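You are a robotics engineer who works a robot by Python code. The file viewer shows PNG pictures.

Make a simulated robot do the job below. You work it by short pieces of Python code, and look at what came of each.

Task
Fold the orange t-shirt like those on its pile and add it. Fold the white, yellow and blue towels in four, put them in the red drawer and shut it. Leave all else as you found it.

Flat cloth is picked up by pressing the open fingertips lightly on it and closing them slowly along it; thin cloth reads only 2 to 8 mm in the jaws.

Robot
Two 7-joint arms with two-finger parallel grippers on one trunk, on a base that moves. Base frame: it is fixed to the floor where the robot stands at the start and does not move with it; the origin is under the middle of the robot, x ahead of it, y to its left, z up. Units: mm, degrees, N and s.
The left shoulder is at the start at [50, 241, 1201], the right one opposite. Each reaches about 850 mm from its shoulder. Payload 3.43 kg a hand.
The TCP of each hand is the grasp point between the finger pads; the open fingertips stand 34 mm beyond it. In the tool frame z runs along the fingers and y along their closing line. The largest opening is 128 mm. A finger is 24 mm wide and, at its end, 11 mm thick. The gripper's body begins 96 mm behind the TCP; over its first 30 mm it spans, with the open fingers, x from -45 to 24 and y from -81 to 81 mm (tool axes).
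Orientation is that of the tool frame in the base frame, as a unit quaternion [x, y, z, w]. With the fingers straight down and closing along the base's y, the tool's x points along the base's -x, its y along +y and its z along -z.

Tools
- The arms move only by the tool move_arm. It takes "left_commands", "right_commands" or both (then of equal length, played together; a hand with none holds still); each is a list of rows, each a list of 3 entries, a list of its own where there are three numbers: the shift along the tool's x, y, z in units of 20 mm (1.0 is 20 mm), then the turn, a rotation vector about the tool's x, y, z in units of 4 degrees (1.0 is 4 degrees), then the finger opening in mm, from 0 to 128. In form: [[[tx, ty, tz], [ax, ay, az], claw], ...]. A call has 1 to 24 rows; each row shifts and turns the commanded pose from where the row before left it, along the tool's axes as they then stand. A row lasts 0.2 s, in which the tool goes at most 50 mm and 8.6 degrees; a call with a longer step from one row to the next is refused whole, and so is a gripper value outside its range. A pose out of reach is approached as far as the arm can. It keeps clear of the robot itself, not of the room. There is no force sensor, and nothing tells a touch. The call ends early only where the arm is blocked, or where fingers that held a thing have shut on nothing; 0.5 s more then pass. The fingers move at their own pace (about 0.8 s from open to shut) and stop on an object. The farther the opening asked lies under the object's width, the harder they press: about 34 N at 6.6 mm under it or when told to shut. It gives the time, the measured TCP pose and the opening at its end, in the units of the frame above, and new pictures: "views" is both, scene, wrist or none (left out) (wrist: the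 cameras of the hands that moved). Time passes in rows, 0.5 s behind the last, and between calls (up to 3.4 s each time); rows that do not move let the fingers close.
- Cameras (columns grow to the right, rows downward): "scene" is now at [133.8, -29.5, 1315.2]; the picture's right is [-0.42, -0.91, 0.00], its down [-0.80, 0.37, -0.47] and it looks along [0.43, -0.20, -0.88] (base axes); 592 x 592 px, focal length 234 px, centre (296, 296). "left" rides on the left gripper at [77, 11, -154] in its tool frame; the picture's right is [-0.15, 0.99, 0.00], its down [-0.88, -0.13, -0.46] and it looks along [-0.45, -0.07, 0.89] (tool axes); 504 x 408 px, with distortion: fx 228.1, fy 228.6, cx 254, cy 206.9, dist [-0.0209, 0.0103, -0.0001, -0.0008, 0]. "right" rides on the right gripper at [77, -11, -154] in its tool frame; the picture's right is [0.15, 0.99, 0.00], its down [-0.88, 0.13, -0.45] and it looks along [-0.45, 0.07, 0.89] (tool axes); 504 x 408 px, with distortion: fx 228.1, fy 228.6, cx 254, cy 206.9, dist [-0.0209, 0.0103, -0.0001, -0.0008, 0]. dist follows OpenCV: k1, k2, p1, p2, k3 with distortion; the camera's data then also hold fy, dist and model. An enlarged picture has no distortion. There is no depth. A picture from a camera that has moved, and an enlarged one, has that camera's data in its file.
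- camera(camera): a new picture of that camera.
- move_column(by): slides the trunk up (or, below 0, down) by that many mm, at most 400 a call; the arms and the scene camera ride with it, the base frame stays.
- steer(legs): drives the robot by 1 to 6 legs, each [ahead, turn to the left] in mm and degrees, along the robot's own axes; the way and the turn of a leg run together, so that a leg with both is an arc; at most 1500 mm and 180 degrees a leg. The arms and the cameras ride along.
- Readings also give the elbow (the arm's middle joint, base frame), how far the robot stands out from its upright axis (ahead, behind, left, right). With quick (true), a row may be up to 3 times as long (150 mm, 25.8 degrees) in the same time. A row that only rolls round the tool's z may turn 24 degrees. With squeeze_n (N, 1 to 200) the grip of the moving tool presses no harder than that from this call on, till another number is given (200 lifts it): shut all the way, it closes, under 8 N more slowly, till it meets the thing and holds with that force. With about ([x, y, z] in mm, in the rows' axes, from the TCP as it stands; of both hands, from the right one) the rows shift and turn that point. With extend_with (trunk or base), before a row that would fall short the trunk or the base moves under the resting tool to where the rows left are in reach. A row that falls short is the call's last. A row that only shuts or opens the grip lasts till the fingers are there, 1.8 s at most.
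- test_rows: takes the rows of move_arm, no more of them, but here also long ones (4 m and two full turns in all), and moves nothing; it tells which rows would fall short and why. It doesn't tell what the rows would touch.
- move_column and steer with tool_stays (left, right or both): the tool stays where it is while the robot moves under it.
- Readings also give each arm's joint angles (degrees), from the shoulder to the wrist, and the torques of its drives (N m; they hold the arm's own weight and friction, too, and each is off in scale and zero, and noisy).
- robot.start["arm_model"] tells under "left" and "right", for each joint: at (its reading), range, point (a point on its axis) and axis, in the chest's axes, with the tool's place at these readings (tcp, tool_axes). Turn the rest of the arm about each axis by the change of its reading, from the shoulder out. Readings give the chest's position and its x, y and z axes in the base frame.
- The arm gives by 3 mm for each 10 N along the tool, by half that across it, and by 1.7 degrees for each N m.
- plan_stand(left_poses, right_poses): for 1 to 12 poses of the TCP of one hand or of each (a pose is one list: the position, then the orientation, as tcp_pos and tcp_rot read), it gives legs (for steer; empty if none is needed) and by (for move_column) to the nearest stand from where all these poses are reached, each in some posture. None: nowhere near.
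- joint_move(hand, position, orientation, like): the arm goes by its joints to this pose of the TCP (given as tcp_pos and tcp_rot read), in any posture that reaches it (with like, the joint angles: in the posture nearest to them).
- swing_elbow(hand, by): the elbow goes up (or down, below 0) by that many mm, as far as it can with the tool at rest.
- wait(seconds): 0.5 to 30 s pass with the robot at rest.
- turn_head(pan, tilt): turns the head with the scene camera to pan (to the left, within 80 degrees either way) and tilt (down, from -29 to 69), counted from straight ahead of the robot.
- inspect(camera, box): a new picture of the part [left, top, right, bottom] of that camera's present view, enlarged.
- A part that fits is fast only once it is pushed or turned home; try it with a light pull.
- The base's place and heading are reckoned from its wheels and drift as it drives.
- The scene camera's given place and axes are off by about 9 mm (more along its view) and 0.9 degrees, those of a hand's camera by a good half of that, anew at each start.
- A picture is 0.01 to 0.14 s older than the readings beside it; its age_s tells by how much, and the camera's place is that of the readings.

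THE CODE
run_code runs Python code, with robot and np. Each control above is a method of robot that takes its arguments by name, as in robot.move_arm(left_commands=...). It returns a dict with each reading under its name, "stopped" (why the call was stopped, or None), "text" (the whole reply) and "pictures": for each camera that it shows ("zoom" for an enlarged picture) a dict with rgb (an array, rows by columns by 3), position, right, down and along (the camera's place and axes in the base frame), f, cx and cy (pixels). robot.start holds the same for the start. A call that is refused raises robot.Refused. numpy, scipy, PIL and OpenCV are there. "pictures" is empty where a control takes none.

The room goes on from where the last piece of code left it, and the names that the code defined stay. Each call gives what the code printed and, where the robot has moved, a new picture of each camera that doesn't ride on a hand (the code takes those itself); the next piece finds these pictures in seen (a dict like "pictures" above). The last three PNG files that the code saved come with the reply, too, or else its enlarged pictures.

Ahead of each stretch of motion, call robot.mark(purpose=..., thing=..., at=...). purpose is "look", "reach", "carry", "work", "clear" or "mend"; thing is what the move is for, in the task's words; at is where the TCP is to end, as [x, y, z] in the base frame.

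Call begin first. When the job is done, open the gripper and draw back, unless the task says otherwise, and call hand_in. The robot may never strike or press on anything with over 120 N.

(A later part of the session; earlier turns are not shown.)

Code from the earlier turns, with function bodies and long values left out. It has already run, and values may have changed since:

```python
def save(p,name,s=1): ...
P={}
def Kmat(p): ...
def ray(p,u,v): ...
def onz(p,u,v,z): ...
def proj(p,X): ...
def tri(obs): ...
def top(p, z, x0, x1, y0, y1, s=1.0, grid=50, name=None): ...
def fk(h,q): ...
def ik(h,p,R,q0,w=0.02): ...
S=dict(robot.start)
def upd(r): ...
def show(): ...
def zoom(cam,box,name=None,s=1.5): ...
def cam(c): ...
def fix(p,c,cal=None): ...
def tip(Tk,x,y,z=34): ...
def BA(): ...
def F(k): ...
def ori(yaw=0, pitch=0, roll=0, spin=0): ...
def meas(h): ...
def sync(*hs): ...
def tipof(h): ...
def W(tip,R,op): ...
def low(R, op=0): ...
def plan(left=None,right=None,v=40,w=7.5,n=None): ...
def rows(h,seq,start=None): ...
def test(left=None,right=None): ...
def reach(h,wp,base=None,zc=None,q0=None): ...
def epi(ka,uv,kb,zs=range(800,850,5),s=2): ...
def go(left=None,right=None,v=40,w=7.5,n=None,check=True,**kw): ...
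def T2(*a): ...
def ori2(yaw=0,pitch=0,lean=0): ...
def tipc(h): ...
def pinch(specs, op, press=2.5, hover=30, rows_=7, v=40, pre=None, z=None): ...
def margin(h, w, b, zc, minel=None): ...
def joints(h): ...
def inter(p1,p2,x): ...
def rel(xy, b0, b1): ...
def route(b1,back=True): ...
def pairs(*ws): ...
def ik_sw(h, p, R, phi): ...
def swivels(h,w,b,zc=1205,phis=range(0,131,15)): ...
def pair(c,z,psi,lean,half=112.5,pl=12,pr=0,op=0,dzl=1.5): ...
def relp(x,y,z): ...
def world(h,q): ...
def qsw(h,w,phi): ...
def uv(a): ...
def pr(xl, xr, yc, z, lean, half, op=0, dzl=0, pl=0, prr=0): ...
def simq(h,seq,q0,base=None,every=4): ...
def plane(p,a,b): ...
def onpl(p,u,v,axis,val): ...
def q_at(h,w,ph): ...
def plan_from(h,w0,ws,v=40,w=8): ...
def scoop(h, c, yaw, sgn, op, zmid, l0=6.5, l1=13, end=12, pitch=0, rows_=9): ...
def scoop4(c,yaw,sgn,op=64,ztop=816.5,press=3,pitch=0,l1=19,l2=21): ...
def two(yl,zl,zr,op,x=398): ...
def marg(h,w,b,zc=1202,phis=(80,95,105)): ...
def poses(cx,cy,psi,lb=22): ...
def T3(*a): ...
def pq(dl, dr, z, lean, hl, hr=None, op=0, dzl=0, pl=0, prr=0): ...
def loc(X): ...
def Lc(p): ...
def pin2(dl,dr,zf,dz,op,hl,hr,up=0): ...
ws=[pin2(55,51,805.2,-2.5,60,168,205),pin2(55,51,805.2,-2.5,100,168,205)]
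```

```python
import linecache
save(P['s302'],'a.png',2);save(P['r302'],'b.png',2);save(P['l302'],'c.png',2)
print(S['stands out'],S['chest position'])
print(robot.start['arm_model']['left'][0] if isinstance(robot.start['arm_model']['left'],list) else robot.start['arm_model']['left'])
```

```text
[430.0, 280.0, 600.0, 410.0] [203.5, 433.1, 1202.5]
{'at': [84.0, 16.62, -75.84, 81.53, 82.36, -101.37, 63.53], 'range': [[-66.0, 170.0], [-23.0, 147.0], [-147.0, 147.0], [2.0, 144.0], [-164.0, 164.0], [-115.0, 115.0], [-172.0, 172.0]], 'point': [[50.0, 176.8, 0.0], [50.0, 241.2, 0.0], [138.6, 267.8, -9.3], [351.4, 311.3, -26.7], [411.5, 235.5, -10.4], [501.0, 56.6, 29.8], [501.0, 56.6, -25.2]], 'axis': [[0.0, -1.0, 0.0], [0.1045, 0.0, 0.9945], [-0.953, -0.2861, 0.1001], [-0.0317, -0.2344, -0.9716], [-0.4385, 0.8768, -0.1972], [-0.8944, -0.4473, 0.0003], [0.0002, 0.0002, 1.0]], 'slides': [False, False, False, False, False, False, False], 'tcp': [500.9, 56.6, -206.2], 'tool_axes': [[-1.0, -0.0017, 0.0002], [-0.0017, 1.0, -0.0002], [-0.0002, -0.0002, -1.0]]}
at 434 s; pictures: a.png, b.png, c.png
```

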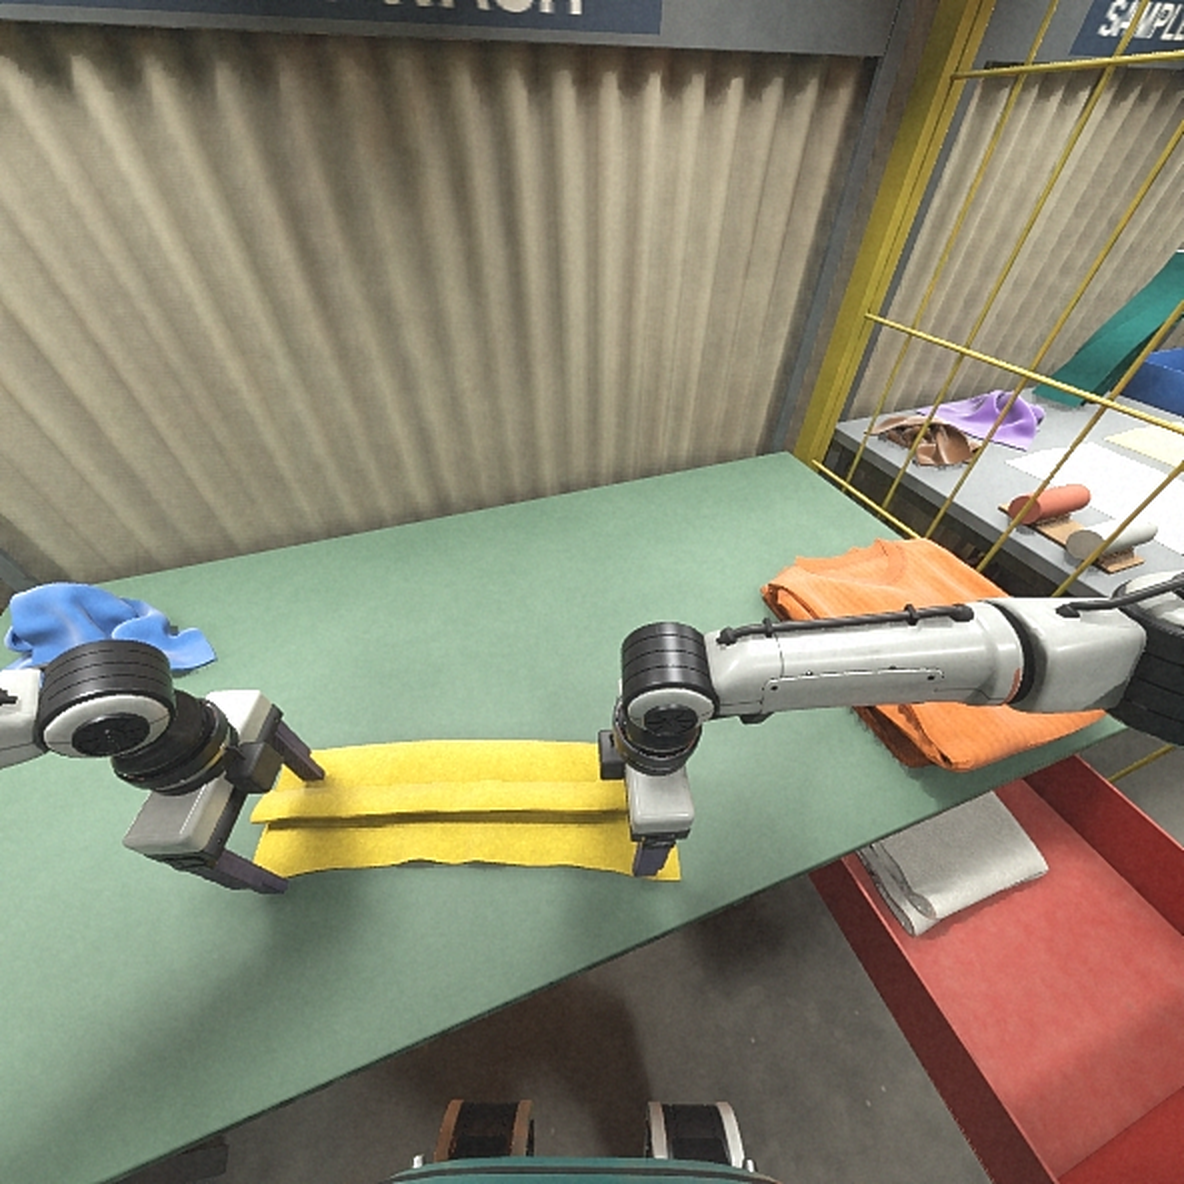

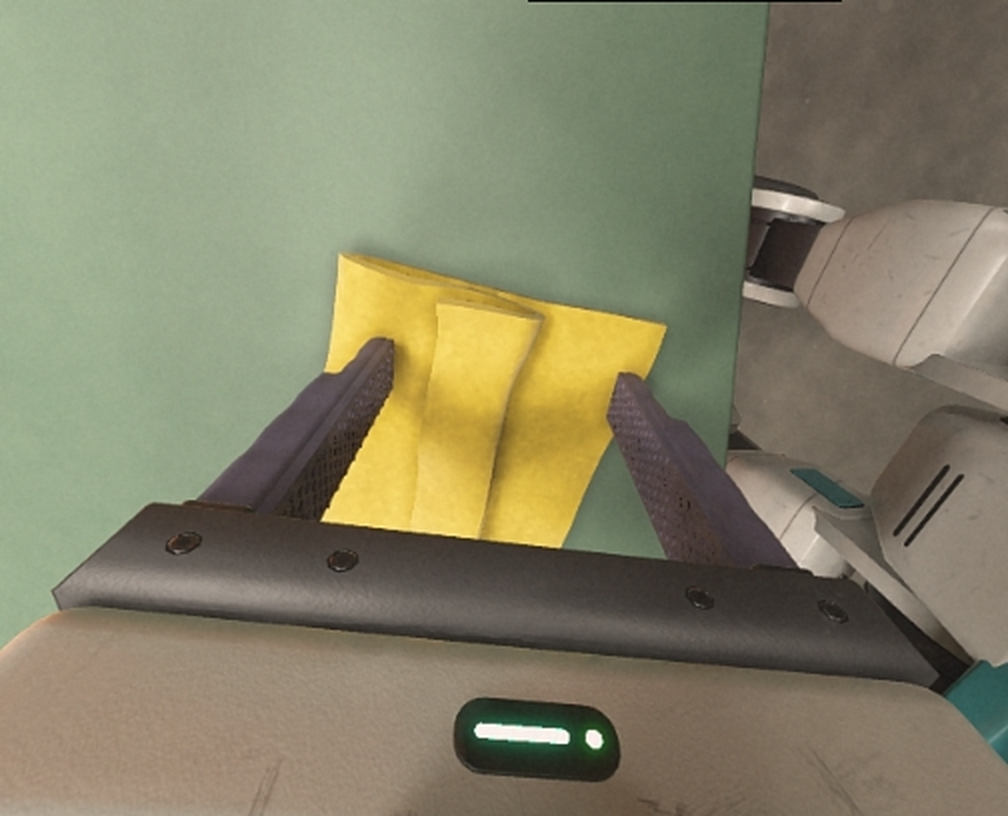

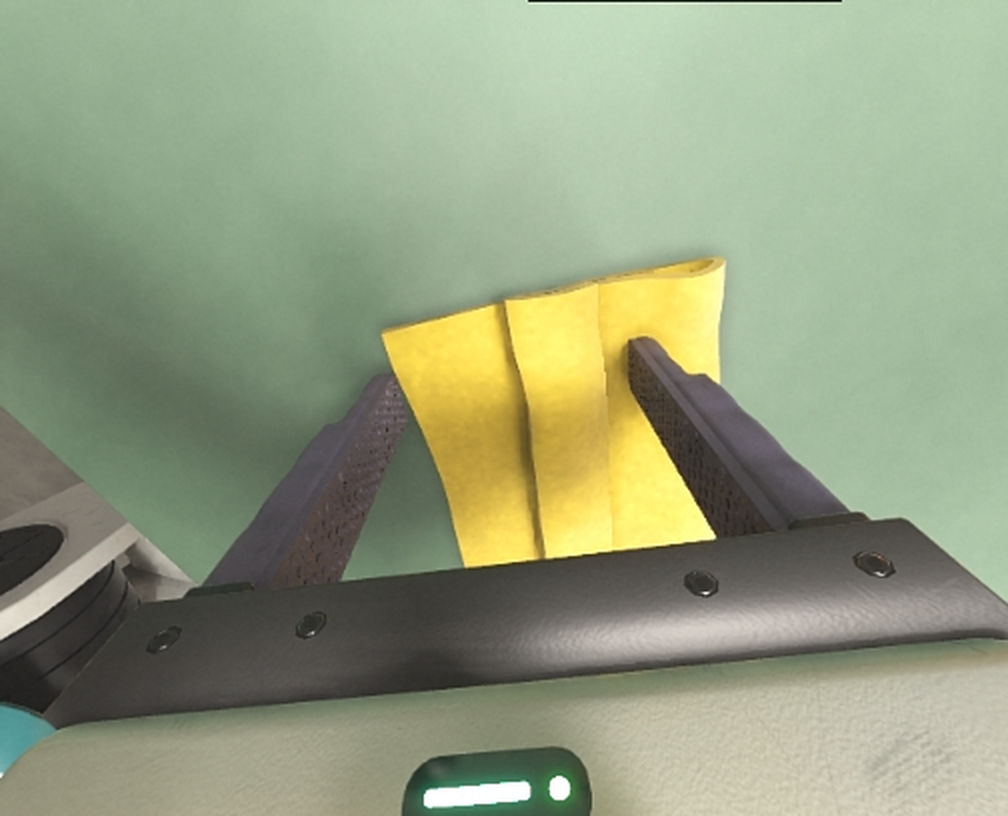

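```python
for u,v in((60,1174),(300,1076),(560,972),(800,874),(1050,767)): print('scene edge',onz(F('s302'),u/2,v/2,799.5).round())
for u,v in((768,20),(750,200),(738,340),(728,440)): print('right edge',onz(F('r302'),u/2,v/2,799.5).round())
for u,v in((5,368),(110,495)): print('left edge',onz(F('l302'),u/2,v/2,799.5).round())
for nm,k,pts in(('L','l302',[(382,332,803),(505,300,810),(597,285,812),(725,260,807),(465,565,803),(541,555,810),(610,545,812)]),('R','r302',[(666,325,803),(543,318,810),(438,305,812),(340,255,807),(560,545,803),(482,535,810),(413,528,812)])):
    print(nm,[loc(onz(F(k),u/2,v/2,z)).tolist() for u,v,z in pts])
```

```text
scene edge [434. 764. 800.]
scene edge [434. 603. 800.]
scene edge [432. 386. 800.]
scene edge [431. 131. 800.]
scene edge [ 435. -221.  800.]
right edge [433. 151. 800.]
right edge [432. 205. 800.]
right edge [431. 262. 800.]
right edge [430. 313. 800.]
left edge [439. 719. 800.]
left edge [428. 650. 800.]
L [[-50.0, 197.0, 803.0], [3.0, 203.0, 810.0], [39.0, 204.0, 812.0], [90.0, 205.0, 807.0], [-41.0, 61.0, 803.0], [1.0, 68.0, 810.0], [37.0, 70.0, 812.0]]
R [[-70.0, -240.0, 803.0], [-17.0, -236.0, 810.0], [26.0, -235.0, 812.0], [67.0, -248.0, 807.0], [-50.0, -111.0, 803.0], [-7.0, -117.0, 810.0], [30.0, -117.0, 812.0]]
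at 434 s; pictures: none, as the robot has not moved
```

```python
def pw(x,yc,z,half=135,psi=0,op=4,lean=0):
    n_=uv(psi+90);c=np.array([x,yc])
    return W((*(c+n_*half),z),ori2(psi-90,0,lean),op),W((*(c-n_*half),z),ori2(psi+90,0,-lean),op)
w1=[pq(25,20,835,0,160,198,op=70),pq(70,60,832,0,118,158,op=4),pq(76,66,814,0,115,155,op=4),pq(76,66,805.5,0,115,155,op=4)]
pl_,pr_=[w[0]+w[1].apply([0,0,34]) for w in w1[-1]];print(pl_,pr_,(pl_+pr_)/2,np.degrees(np.arctan2(*(pl_-pr_)[1::-1])))
w2=[pw(540,432,805.5,psi=-6),pw(456,432,805.5,psi=0)]
Lw,Rw=pairs(*(w1+w2))
for h,w in(('left',Lw),('right',Rw)): reach(h,w,base=[203.5,433.3,-18.3])
seq=plan(Lw,Rw,40,8)
print(len(seq['left']),robot.test_rows(left_commands=rows('left',seq['left']),right_commands=rows('right',seq['right']))['text'])
```

```text
[696.2 555.4 805.5] [616.6 297.2 805.5] [656.4 426.3 805.5] 72.87890360333857
left [658.6 612.1 869. ] err 0.0 q [  87.   69. -106.  118.   80.  -74.  -36.] elb [ 538.1  873.9 1190.8]
left [691.2 559.9 866. ] err 0.0 q [  87.   57. -105.  109.   82.  -74.  -34.] elb [ 579.7  826.1 1186.6]
left [696.2 555.4 848. ] err 0.0 q [  85.   55. -105.  106.   81.  -72.  -34.] elb [ 584.7  817.9 1179.3]
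left [696.2 555.4 839.5] err 0.0 q [  84.   55. -106.  106.   81.  -71.  -34.] elb [ 585.6  816.2 1176.4]
left [554.1 566.3 839.5] err 0.0 q [  79.   63. -108.  135.   66.  -74.   -2.] elb [ 555.9  853.  1166. ]
left [456.  567.  839.5] err 20.9 q [  73.   57. -112.  144.   59.  -79.   20.] elb [ 570.9  828.5 1141.2]
right [561.1 267.6 869. ] err 0.0 q [ 80.  22. -96. 104.  78. -83.  -9.] elb [ 420.1    5.5 1147.7]
right [610.1 295.9 866. ] err 0.0 q [ 80.  13. -95.  90.  80. -83. -15.] elb [ 446.    47.6 1144.8]
right [616.6 297.2 848. ] err 0.0 q [ 78.  11. -96.  87.  78. -81. -16.] elb [ 447.3   54.2 1135.8]
right [616.6 297.2 839.5] err 0.0 q [ 78.  11. -97.  86.  78. -80. -16.] elb [ 447.4   55.6 1133.4]
right [525.9 297.7 839.5] err 0.0 q [  77.   19. -101.  109.   74.  -80.  -10.] elb [ 426.3   19.8 1132.1]
right [456.  297.  839.5] err 0.0 q [  76.   22. -104.  123.   69.  -81.   -5.] elb [ 413.6    4.  1127.7]
13 left hand would fall short: row 12, 13 (row 12: joint 4 at its end (1 is at the shoulder); short by 9.0 mm and 1.0 degrees; no clear posture reaches the last pose from here; it does with the base -100.0 mm ahead and 0.0 to the left; it does with the tool turned by [0.0, 15.0, 0.0] degrees about the base axes; with extend_with the robot looks for a place from which the rows are in reach)
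at 434 s; pictures: scene
```

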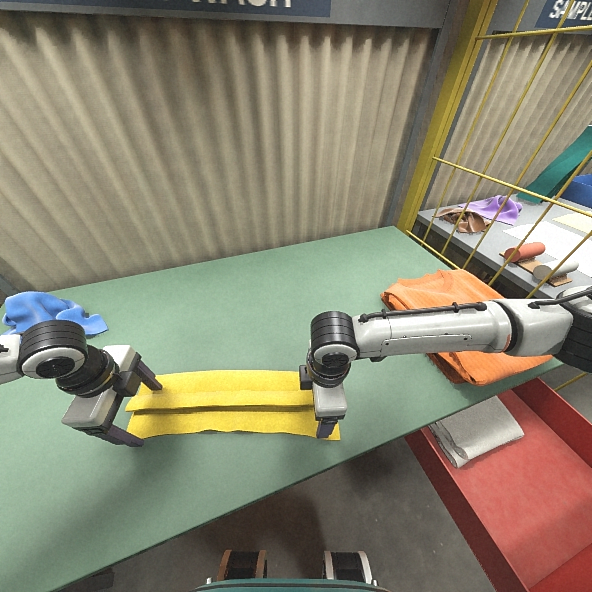

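```python
LN=-17
w1=[pq(25,20,835,-5,160,198,op=70),pq(52,42,834,LN,118,158,op=4),pq(58,47,817,LN,115,155,op=4),pq(58,47,808.6,LN,115,155,op=4)]
w2=[pw(520,436,808.6,psi=-6,lean=LN),pw(438,436,808.6,psi=0,lean=LN)]
Lw,Rw=pairs(*(w1+w2))
seq=plan(Lw,Rw,40,8)
t=robot.test_rows(left_commands=rows('left',seq['left']),right_commands=rows('right',seq['right']))['text'];print(t)
if 'every row is in reach' in t:
    robot.mark(purpose='mend',thing='yellow towel, turned-back edge',at=[float(a) for a in w2[-1][1][0]])
    go(*pairs(*w1),v=[14,20,14,5])
    P['l303']=cam('left');P['r303']=cam('right')
    save(P['l303'],'a.png',2);save(P['r303'],'b.png',2)
```

```text
every row is in reach
left tip [678.9 559.6 810.1] err [ 0.1 -0.5  1.5] ang 0.0 open 2.9 elb [607.0, 779.0, 1172.0] q [83.8, 47.1, -105.5, 89.6, 98.2, -82.0, -45.8]
right tip [597.1 302.6 809.9] err [-1.3  0.8  1.4] ang 0.4 open 3.2 elb [457.0, 82.0, 1125.0] q [76.0, 5.9, -94.3, 69.6, 93.3, -88.3, -29.8]
at 437 s; pictures: scene, a.png, b.png
```

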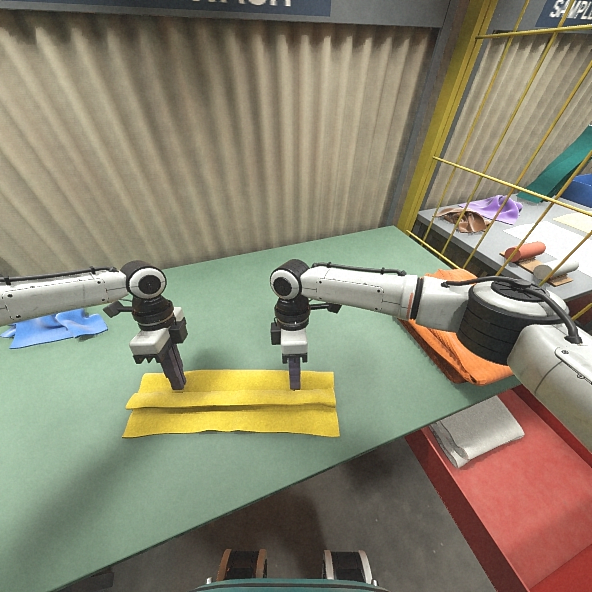

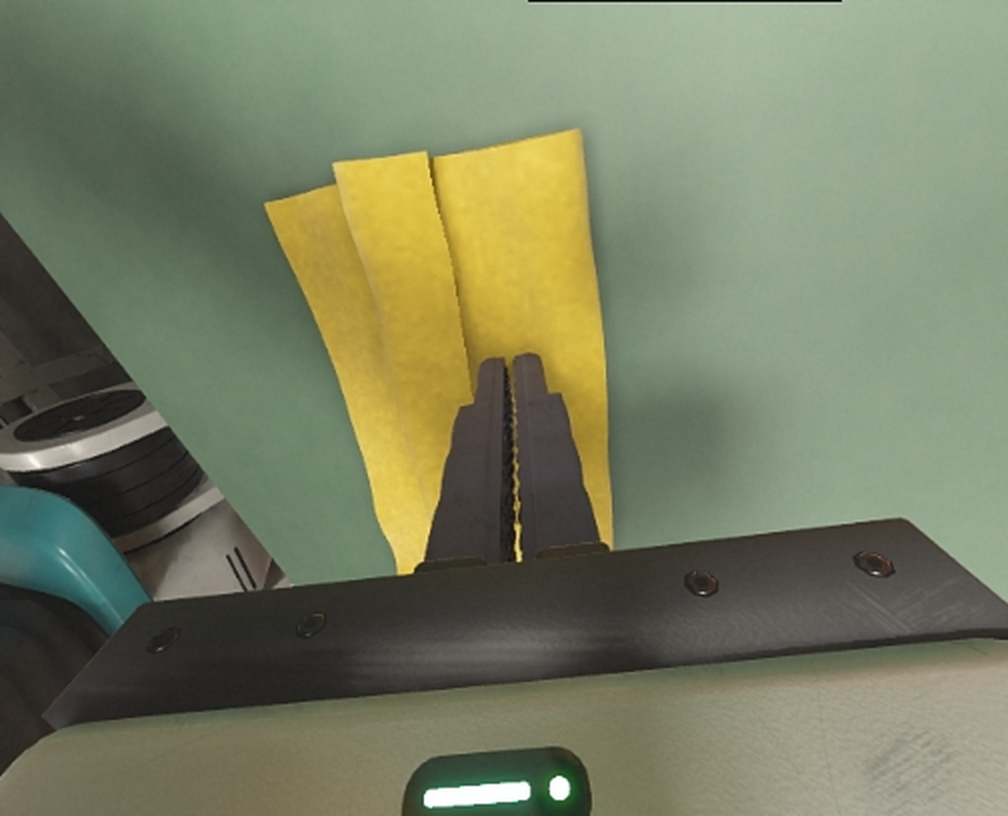

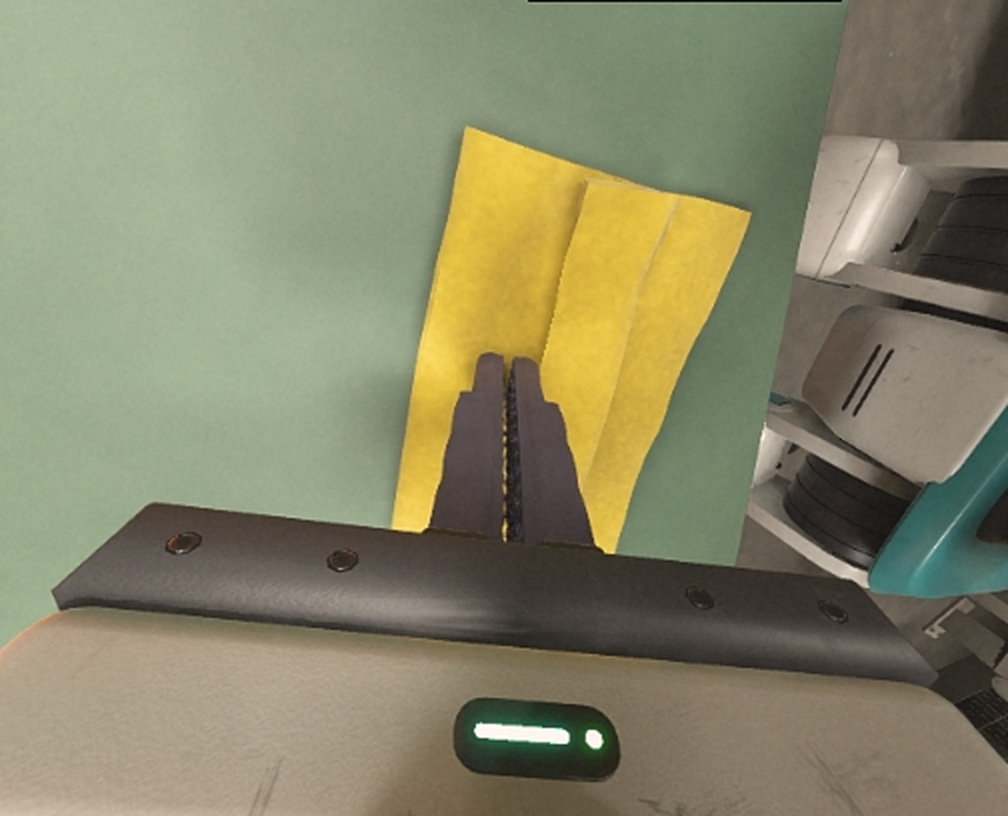

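```python
go(*pairs(*w2),v=[22,18])
P['l304']=cam('left');P['r304']=cam('right')
save(P['l304'],'a.png',2);save(P['r304'],'b.png',2);P['z304']=zoom('scene',[110,330,390,592],'c.png',1.7)
```

```text
left tip [438.5 570.6 809.7] err [ 0.4 -0.6  1.1] ang 0.4 open 3.2 elb [555.0, 853.1, 1159.0] q [77.1, 63.1, -111.9, 140.5, 77.0, -72.0, 5.8]
right tip [437.4 301.4 809.9] err [-0.8  0.4  1.4] ang 0.4 open 3.2 elb [423.0, 20.0, 1121.0] q [75.2, 19.0, -100.3, 110.3, 87.5, -85.4, -16.1]
at 440 s; pictures: scene, a.png, b.png, c.png
```

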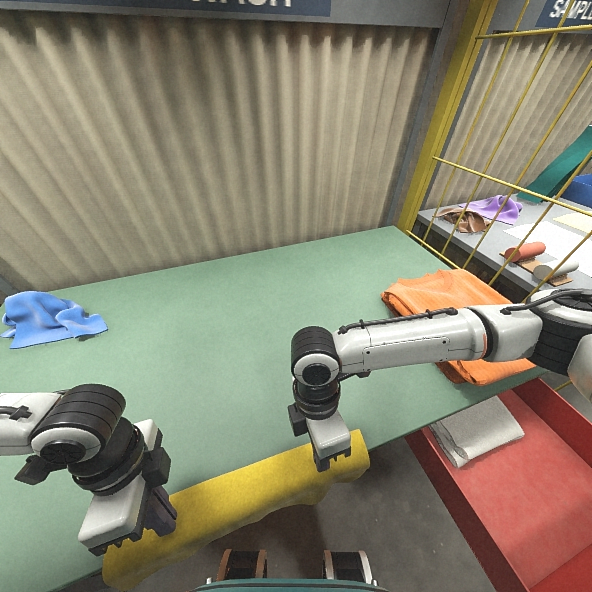

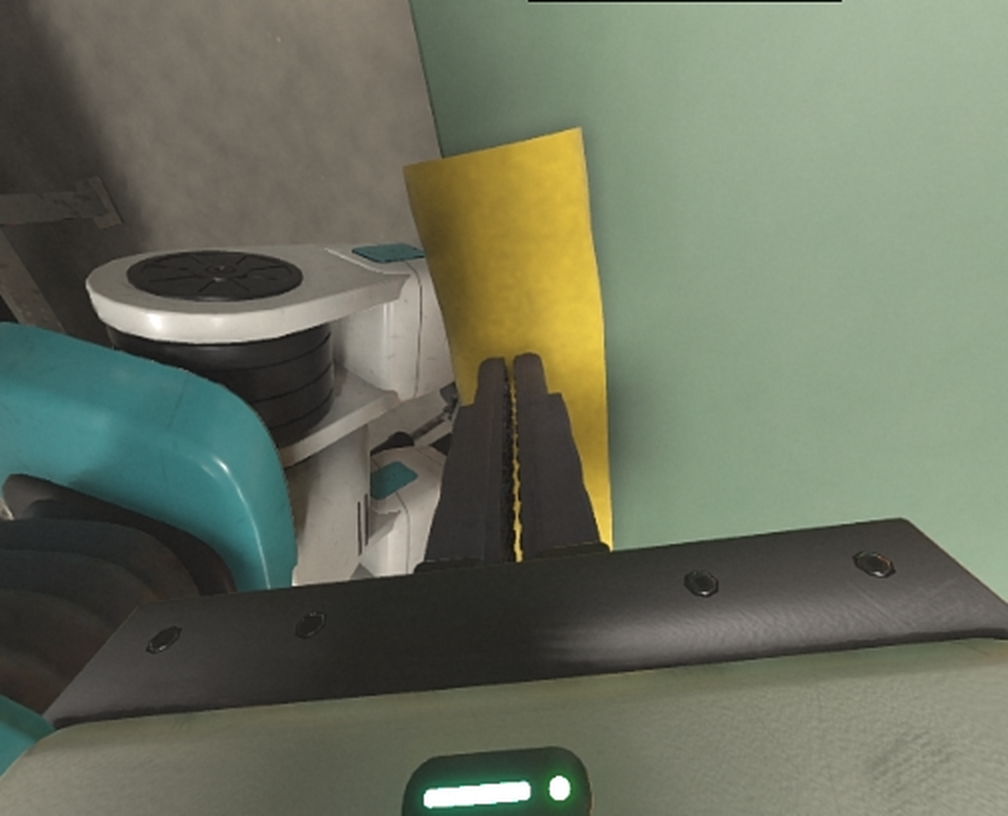

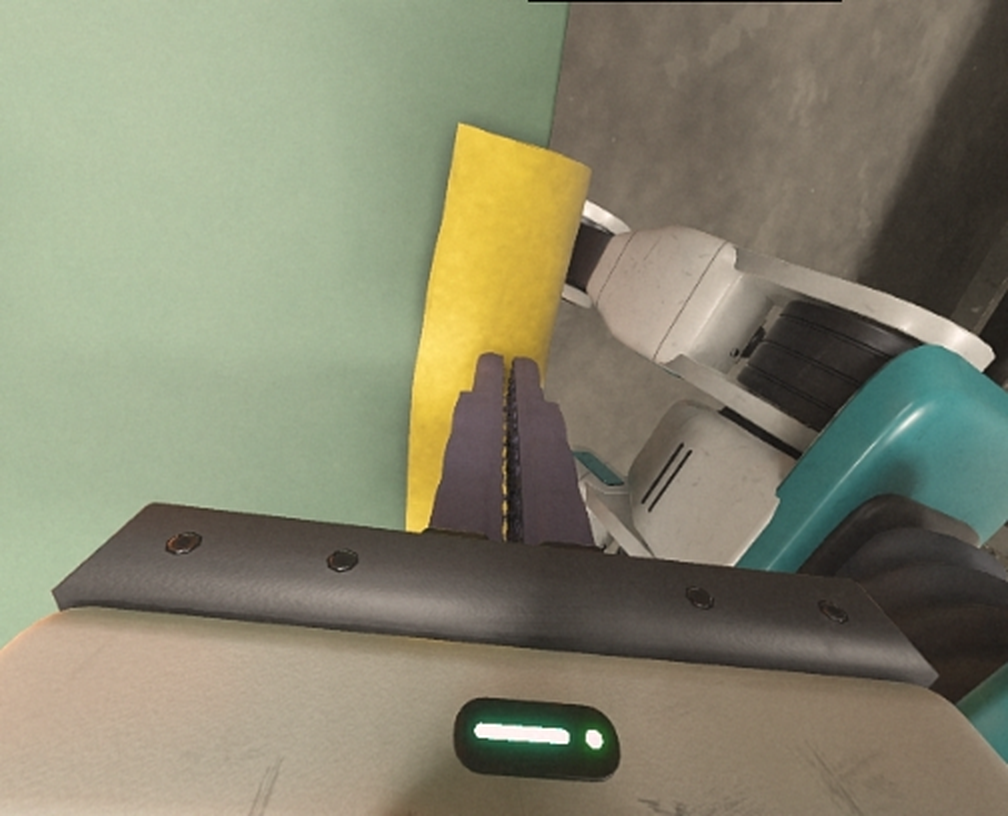

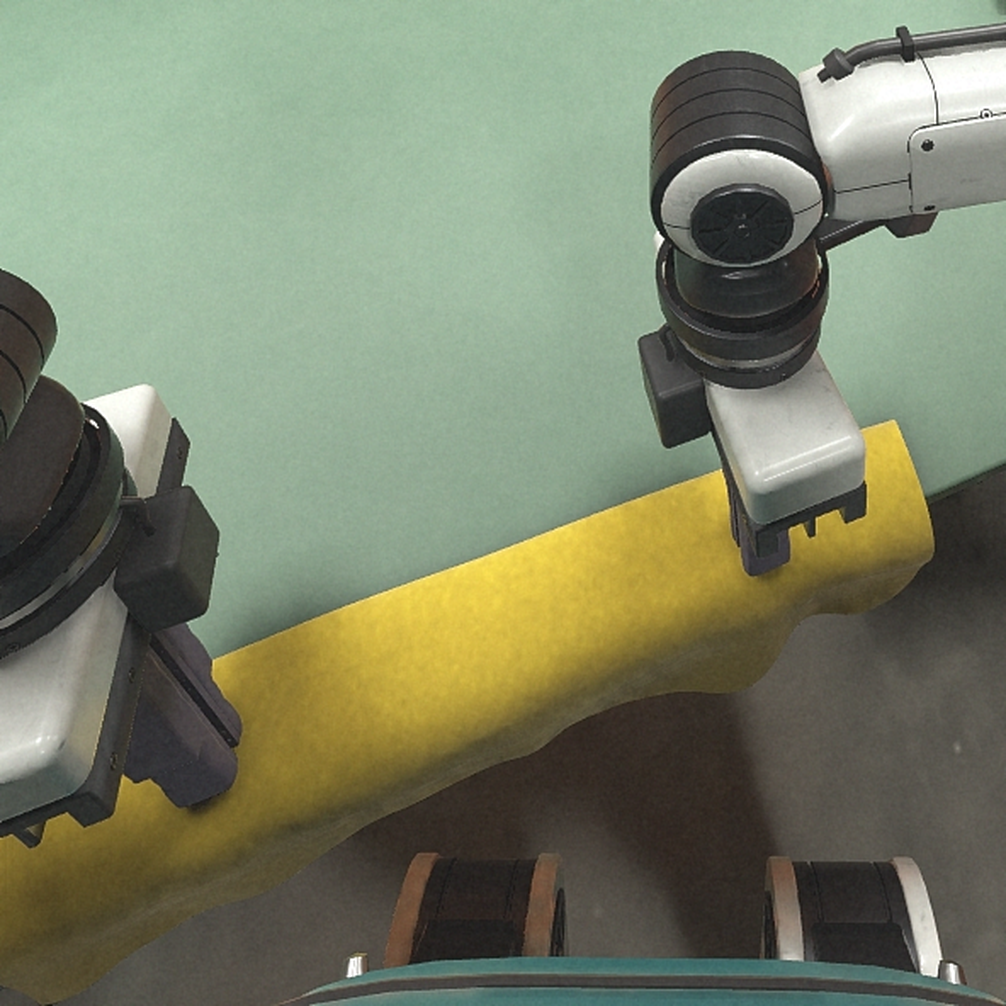

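```python
w3=[pw(455,436,808.4,psi=0,lean=LN),pw(545,436,808.4,psi=-1,lean=LN),pw(635,432,808.4,psi=-11,lean=LN)]
robot.mark(purpose='mend',thing='yellow towel, slide it back onto the table',at=[float(a) for a in w3[-1][1][0]])
go(*pairs(*w3),v=[9,15,20])
P['l305']=cam('left');P['r305']=cam('right')
save(P['l305'],'a.png',2);save(P['r305'],'b.png',2);P['z305']=zoom('scene',[110,270,390,532],'c.png',1.7)
```

```text
left tip [659.7 564.  809.9] err [-0.7 -0.4  1.4] ang 0.6 open 2.9 elb [599.0, 794.0, 1173.0] q [83.8, 50.1, -105.9, 94.2, 98.4, -80.5, -40.7]
right tip [607.6 299.9 810. ] err [-1.4  0.5  1.6] ang 0.4 open 2.9 elb [462.0, 95.0, 1127.0] q [76.5, 3.4, -94.9, 64.3, 94.2, -89.4, -36.5]
at 444 s; pictures: scene, a.png, b.png, c.png
```

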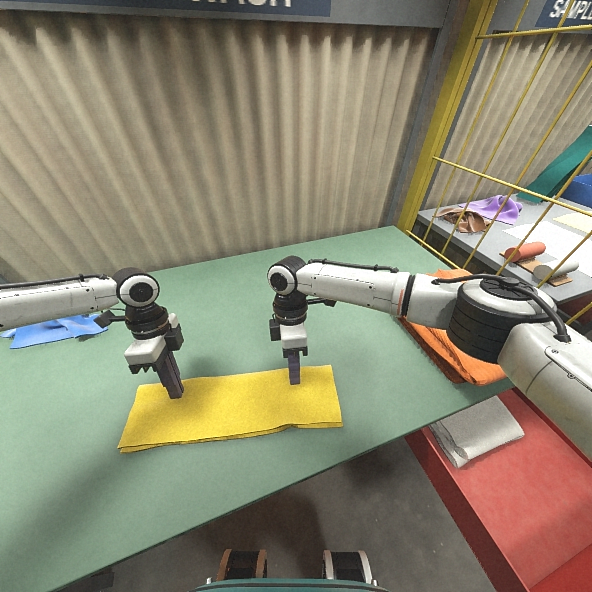

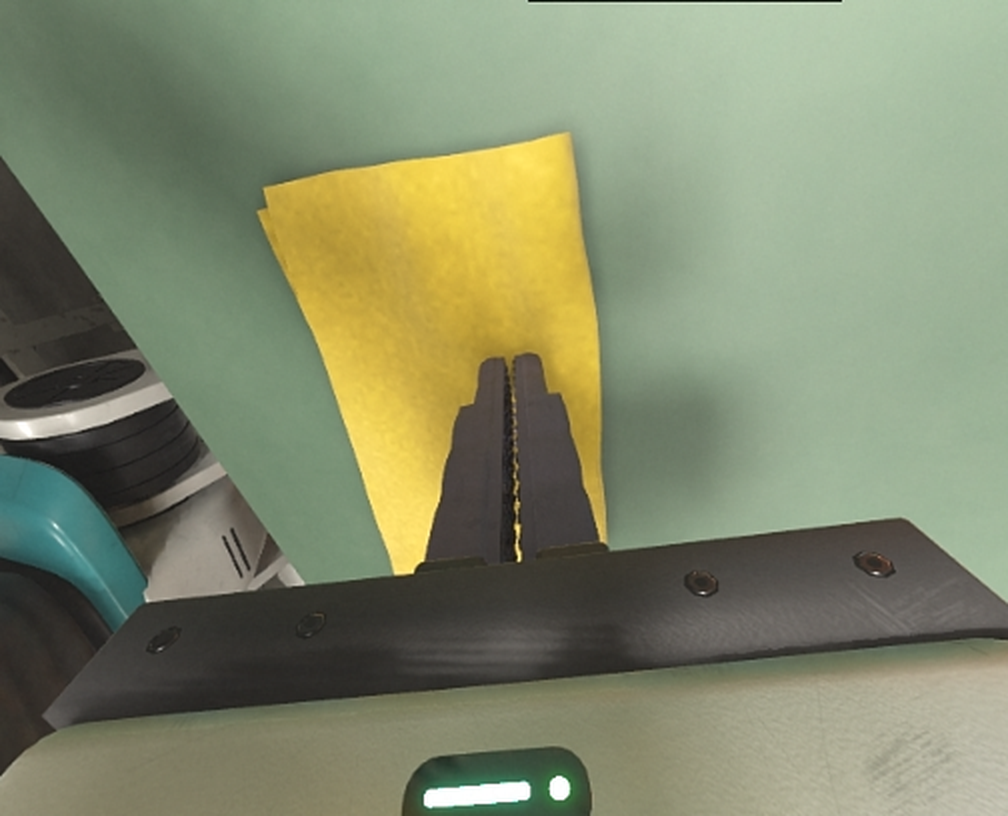

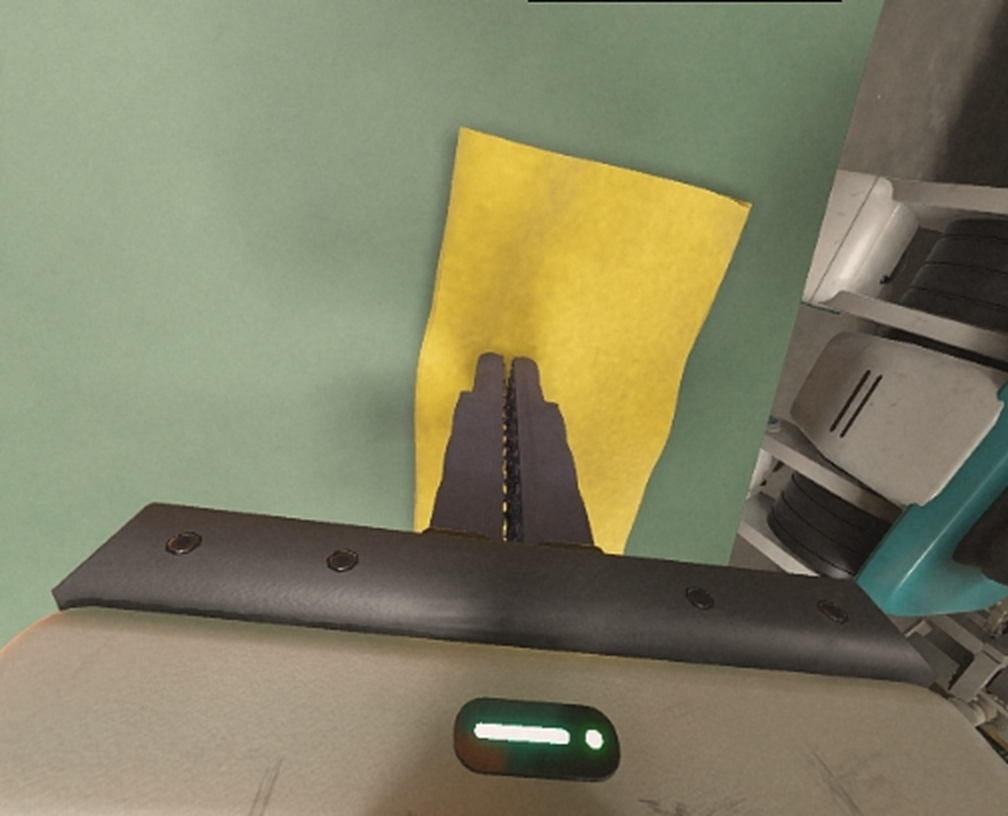

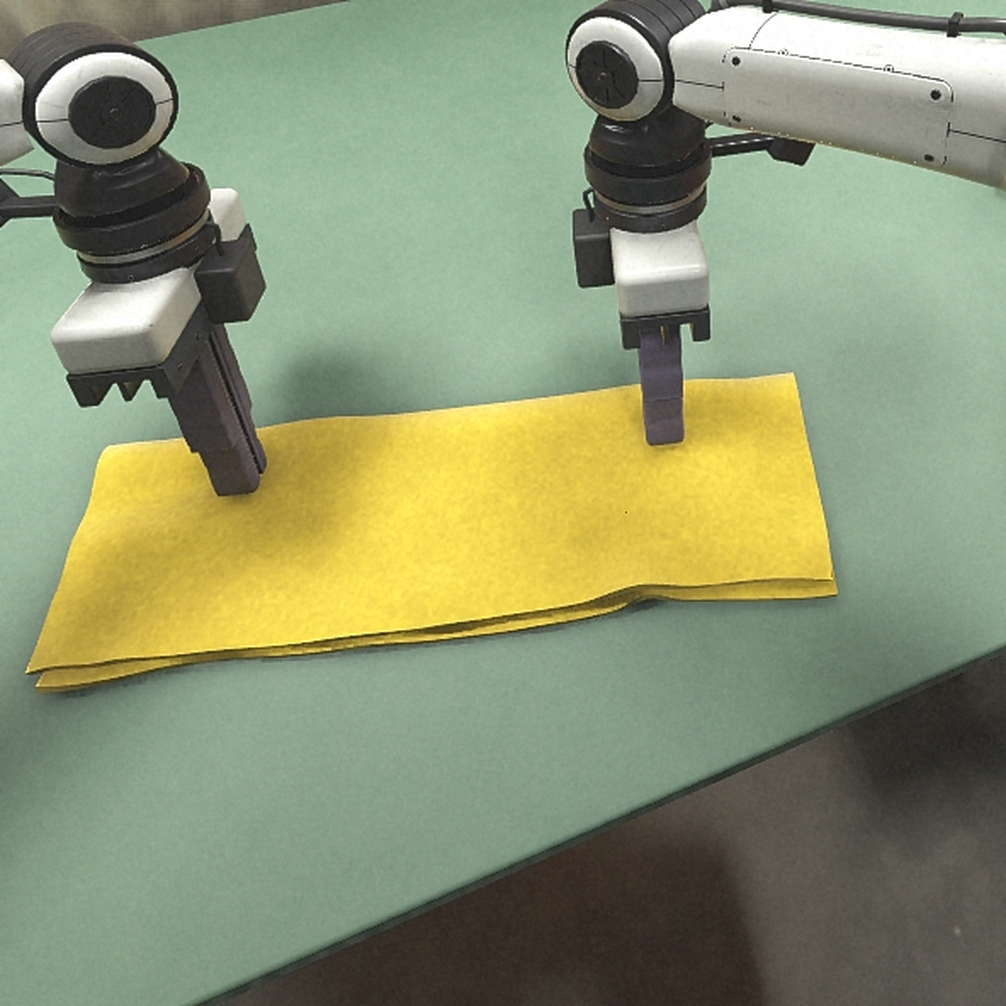

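```python
cs={'Lnear':onz(F('l305'),264/2,187/2,808),'LnearLow':onz(F('l305'),257/2,210/2,803.5),'Lfar':onz(F('l305'),570/2,132/2,807),'Rnear':onz(F('r305'),750/2,205/2,806),'Rfar':onz(F('r305'),461/2,127/2,807)}
for k,v in cs.items(): print(k,v.round())
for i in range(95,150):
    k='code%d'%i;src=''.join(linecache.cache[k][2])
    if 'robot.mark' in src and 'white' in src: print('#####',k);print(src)
```

```text
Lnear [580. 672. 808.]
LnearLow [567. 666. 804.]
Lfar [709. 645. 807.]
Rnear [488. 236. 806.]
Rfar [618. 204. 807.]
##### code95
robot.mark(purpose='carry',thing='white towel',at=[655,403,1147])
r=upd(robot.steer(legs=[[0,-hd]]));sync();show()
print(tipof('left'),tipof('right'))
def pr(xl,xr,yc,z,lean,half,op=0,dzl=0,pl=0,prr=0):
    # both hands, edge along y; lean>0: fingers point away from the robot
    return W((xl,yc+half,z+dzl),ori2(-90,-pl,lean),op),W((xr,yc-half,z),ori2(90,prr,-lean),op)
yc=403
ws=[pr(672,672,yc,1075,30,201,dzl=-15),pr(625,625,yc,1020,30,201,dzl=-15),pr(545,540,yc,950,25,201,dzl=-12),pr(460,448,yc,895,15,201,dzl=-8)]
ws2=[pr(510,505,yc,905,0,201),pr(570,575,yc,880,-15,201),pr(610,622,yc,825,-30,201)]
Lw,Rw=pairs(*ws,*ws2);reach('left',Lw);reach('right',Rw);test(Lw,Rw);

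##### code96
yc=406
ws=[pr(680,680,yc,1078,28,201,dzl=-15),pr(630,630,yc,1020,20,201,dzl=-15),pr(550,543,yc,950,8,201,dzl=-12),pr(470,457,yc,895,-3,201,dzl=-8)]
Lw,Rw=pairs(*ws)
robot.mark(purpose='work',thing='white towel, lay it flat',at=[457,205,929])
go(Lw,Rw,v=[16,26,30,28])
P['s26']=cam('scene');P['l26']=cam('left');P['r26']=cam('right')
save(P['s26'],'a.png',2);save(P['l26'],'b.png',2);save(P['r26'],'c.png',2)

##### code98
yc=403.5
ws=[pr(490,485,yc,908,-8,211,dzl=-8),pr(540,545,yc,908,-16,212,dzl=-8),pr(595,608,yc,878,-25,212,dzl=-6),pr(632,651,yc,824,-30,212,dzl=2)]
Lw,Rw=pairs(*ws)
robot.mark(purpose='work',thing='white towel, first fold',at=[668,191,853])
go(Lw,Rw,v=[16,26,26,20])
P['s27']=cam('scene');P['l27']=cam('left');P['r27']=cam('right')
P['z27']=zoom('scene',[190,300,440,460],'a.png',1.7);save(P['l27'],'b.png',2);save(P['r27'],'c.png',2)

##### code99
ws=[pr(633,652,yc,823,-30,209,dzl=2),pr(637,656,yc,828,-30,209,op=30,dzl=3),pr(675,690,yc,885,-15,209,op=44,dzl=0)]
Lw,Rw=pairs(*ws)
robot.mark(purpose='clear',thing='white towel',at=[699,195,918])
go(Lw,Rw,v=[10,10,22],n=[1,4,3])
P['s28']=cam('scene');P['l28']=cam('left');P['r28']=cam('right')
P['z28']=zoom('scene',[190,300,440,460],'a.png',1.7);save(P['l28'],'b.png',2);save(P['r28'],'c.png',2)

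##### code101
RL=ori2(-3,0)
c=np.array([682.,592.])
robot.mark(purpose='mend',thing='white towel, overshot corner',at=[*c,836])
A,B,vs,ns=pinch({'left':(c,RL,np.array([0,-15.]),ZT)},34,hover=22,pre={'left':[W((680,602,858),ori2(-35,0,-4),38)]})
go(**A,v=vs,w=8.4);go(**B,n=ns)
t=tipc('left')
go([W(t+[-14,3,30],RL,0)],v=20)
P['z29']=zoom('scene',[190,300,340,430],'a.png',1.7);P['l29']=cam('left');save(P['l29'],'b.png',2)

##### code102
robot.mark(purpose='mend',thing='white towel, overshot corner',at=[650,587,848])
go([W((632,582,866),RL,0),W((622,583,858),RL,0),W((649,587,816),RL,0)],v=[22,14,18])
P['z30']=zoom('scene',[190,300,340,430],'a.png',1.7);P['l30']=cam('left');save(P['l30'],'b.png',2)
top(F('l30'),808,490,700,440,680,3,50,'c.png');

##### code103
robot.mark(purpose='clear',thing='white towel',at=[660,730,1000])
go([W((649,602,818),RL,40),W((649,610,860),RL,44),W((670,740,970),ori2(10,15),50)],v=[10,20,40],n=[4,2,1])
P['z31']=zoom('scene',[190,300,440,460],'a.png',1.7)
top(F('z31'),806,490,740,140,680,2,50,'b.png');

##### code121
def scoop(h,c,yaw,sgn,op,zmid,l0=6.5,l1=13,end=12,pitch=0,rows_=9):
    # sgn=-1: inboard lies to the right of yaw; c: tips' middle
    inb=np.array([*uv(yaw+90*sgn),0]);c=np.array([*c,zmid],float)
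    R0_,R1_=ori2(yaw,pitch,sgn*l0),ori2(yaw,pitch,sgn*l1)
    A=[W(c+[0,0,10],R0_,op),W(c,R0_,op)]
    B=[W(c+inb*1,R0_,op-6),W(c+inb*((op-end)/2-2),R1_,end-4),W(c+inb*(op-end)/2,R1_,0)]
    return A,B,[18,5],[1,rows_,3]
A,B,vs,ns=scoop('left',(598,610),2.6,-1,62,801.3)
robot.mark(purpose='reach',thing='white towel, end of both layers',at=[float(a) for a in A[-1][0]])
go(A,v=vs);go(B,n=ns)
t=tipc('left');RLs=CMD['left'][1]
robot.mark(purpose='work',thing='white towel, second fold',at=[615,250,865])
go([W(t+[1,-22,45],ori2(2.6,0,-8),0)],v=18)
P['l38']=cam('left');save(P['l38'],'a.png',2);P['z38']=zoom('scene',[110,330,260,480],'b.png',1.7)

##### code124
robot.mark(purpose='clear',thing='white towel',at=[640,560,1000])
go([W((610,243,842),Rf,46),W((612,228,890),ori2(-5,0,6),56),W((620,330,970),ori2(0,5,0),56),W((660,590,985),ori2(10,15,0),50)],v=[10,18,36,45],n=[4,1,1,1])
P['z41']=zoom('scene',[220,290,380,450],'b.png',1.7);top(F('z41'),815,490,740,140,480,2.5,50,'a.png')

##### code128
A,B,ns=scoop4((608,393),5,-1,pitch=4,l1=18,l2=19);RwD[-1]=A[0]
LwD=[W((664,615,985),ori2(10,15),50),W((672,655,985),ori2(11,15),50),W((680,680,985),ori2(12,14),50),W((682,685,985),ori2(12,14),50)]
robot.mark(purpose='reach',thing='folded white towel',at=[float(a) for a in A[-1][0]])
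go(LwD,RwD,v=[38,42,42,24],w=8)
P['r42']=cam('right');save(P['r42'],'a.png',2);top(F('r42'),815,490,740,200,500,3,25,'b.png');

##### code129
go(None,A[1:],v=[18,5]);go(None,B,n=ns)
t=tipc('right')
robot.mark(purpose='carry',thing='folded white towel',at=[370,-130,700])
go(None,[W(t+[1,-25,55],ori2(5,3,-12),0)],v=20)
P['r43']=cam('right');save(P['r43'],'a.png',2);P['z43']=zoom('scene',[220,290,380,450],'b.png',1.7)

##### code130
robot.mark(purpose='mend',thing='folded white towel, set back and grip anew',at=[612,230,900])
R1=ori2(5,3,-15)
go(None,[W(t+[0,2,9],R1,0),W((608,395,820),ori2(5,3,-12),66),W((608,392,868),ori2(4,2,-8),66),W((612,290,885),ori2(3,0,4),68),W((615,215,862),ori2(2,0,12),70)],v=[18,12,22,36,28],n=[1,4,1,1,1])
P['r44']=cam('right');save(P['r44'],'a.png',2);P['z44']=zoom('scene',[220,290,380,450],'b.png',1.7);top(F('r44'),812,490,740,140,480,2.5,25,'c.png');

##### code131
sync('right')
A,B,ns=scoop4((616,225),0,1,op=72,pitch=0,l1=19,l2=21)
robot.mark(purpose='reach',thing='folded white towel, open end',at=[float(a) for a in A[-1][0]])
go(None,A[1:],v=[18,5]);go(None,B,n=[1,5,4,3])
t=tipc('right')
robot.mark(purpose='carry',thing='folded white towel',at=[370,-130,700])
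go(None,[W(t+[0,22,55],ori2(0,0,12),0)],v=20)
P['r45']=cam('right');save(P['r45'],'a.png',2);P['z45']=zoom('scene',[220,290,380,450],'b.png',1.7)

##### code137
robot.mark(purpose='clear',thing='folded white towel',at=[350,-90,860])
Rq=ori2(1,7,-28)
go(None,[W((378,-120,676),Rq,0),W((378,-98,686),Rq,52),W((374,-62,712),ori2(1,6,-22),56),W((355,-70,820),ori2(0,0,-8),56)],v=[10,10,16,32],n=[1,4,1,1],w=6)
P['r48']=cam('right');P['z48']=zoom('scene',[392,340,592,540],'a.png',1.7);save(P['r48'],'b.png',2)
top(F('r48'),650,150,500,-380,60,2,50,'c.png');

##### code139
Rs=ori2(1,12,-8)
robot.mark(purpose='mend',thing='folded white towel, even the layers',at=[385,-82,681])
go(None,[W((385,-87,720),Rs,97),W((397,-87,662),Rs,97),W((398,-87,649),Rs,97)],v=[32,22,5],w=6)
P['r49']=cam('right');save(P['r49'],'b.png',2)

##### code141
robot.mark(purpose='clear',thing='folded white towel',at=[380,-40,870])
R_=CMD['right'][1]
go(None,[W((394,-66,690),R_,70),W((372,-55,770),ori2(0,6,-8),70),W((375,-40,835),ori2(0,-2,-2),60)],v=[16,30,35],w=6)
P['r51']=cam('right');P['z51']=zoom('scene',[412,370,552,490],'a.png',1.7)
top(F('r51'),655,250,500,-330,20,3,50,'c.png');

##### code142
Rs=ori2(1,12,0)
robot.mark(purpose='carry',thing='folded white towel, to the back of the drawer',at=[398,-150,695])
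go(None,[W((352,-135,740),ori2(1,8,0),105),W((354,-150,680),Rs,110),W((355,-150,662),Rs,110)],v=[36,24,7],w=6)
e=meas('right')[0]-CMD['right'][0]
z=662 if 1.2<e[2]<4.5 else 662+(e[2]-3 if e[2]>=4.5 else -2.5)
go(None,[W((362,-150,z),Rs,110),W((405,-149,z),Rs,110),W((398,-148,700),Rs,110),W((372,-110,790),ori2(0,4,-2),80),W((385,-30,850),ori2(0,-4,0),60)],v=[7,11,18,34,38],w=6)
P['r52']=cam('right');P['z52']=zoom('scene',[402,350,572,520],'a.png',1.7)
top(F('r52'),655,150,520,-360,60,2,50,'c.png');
at 444 s; pictures: none, as the robot has not moved
```

```python
YW=-11.5;eS=uv(YW);nS=uv(YW+90)
EL=np.array([642,657.5]);ER=np.array([553,220.])
c=EL-27*nS
A,B,vs,ns=scoop('left',c,YW,-1,62,801.3)
Lw=[W((661,566,835),ori2(-95,0,-14),14),W((645,615,858),ori2(-50,0,-9),50),W((*(c+3*nS),838),ori2(YW,0,-6.5),62)]
Rw=[W((605,296,835),ori2(74,0,14),14),W((565,180,880),ori2(32,0,6),50),W((528,60,905),ori2(-8,0,0),72)]
robot.mark(purpose='reach',thing='yellow towel, end of both layers',at=[float(a) for a in A[-1][0]])
go(Lw,Rw,v=[16,30,30],w=8.2)
P['l306']=cam('left');save(P['l306'],'a.png',2);top(F('l306'),806,530,750,540,720,4,25,'c.png');
```

```text
left tip [637.  633.8 838. ] err [-0.3 -0.2  0. ] ang 0.2 open 63.0 elb [492.0, 910.0, 1191.0] q [86.0, 79.8, -105.3, 122.3, 82.9, -69.2, 49.7]
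right tip [527.2  60.1 905.2] err [-0.9  0.1  0.2] ang 0.2 open 72.4 elb [276.0, -105.0, 1191.0] q [86.7, 56.3, -91.0, 111.8, 86.9, -87.2, 45.0]
at 447 s; pictures: scene, a.png, c.png
```

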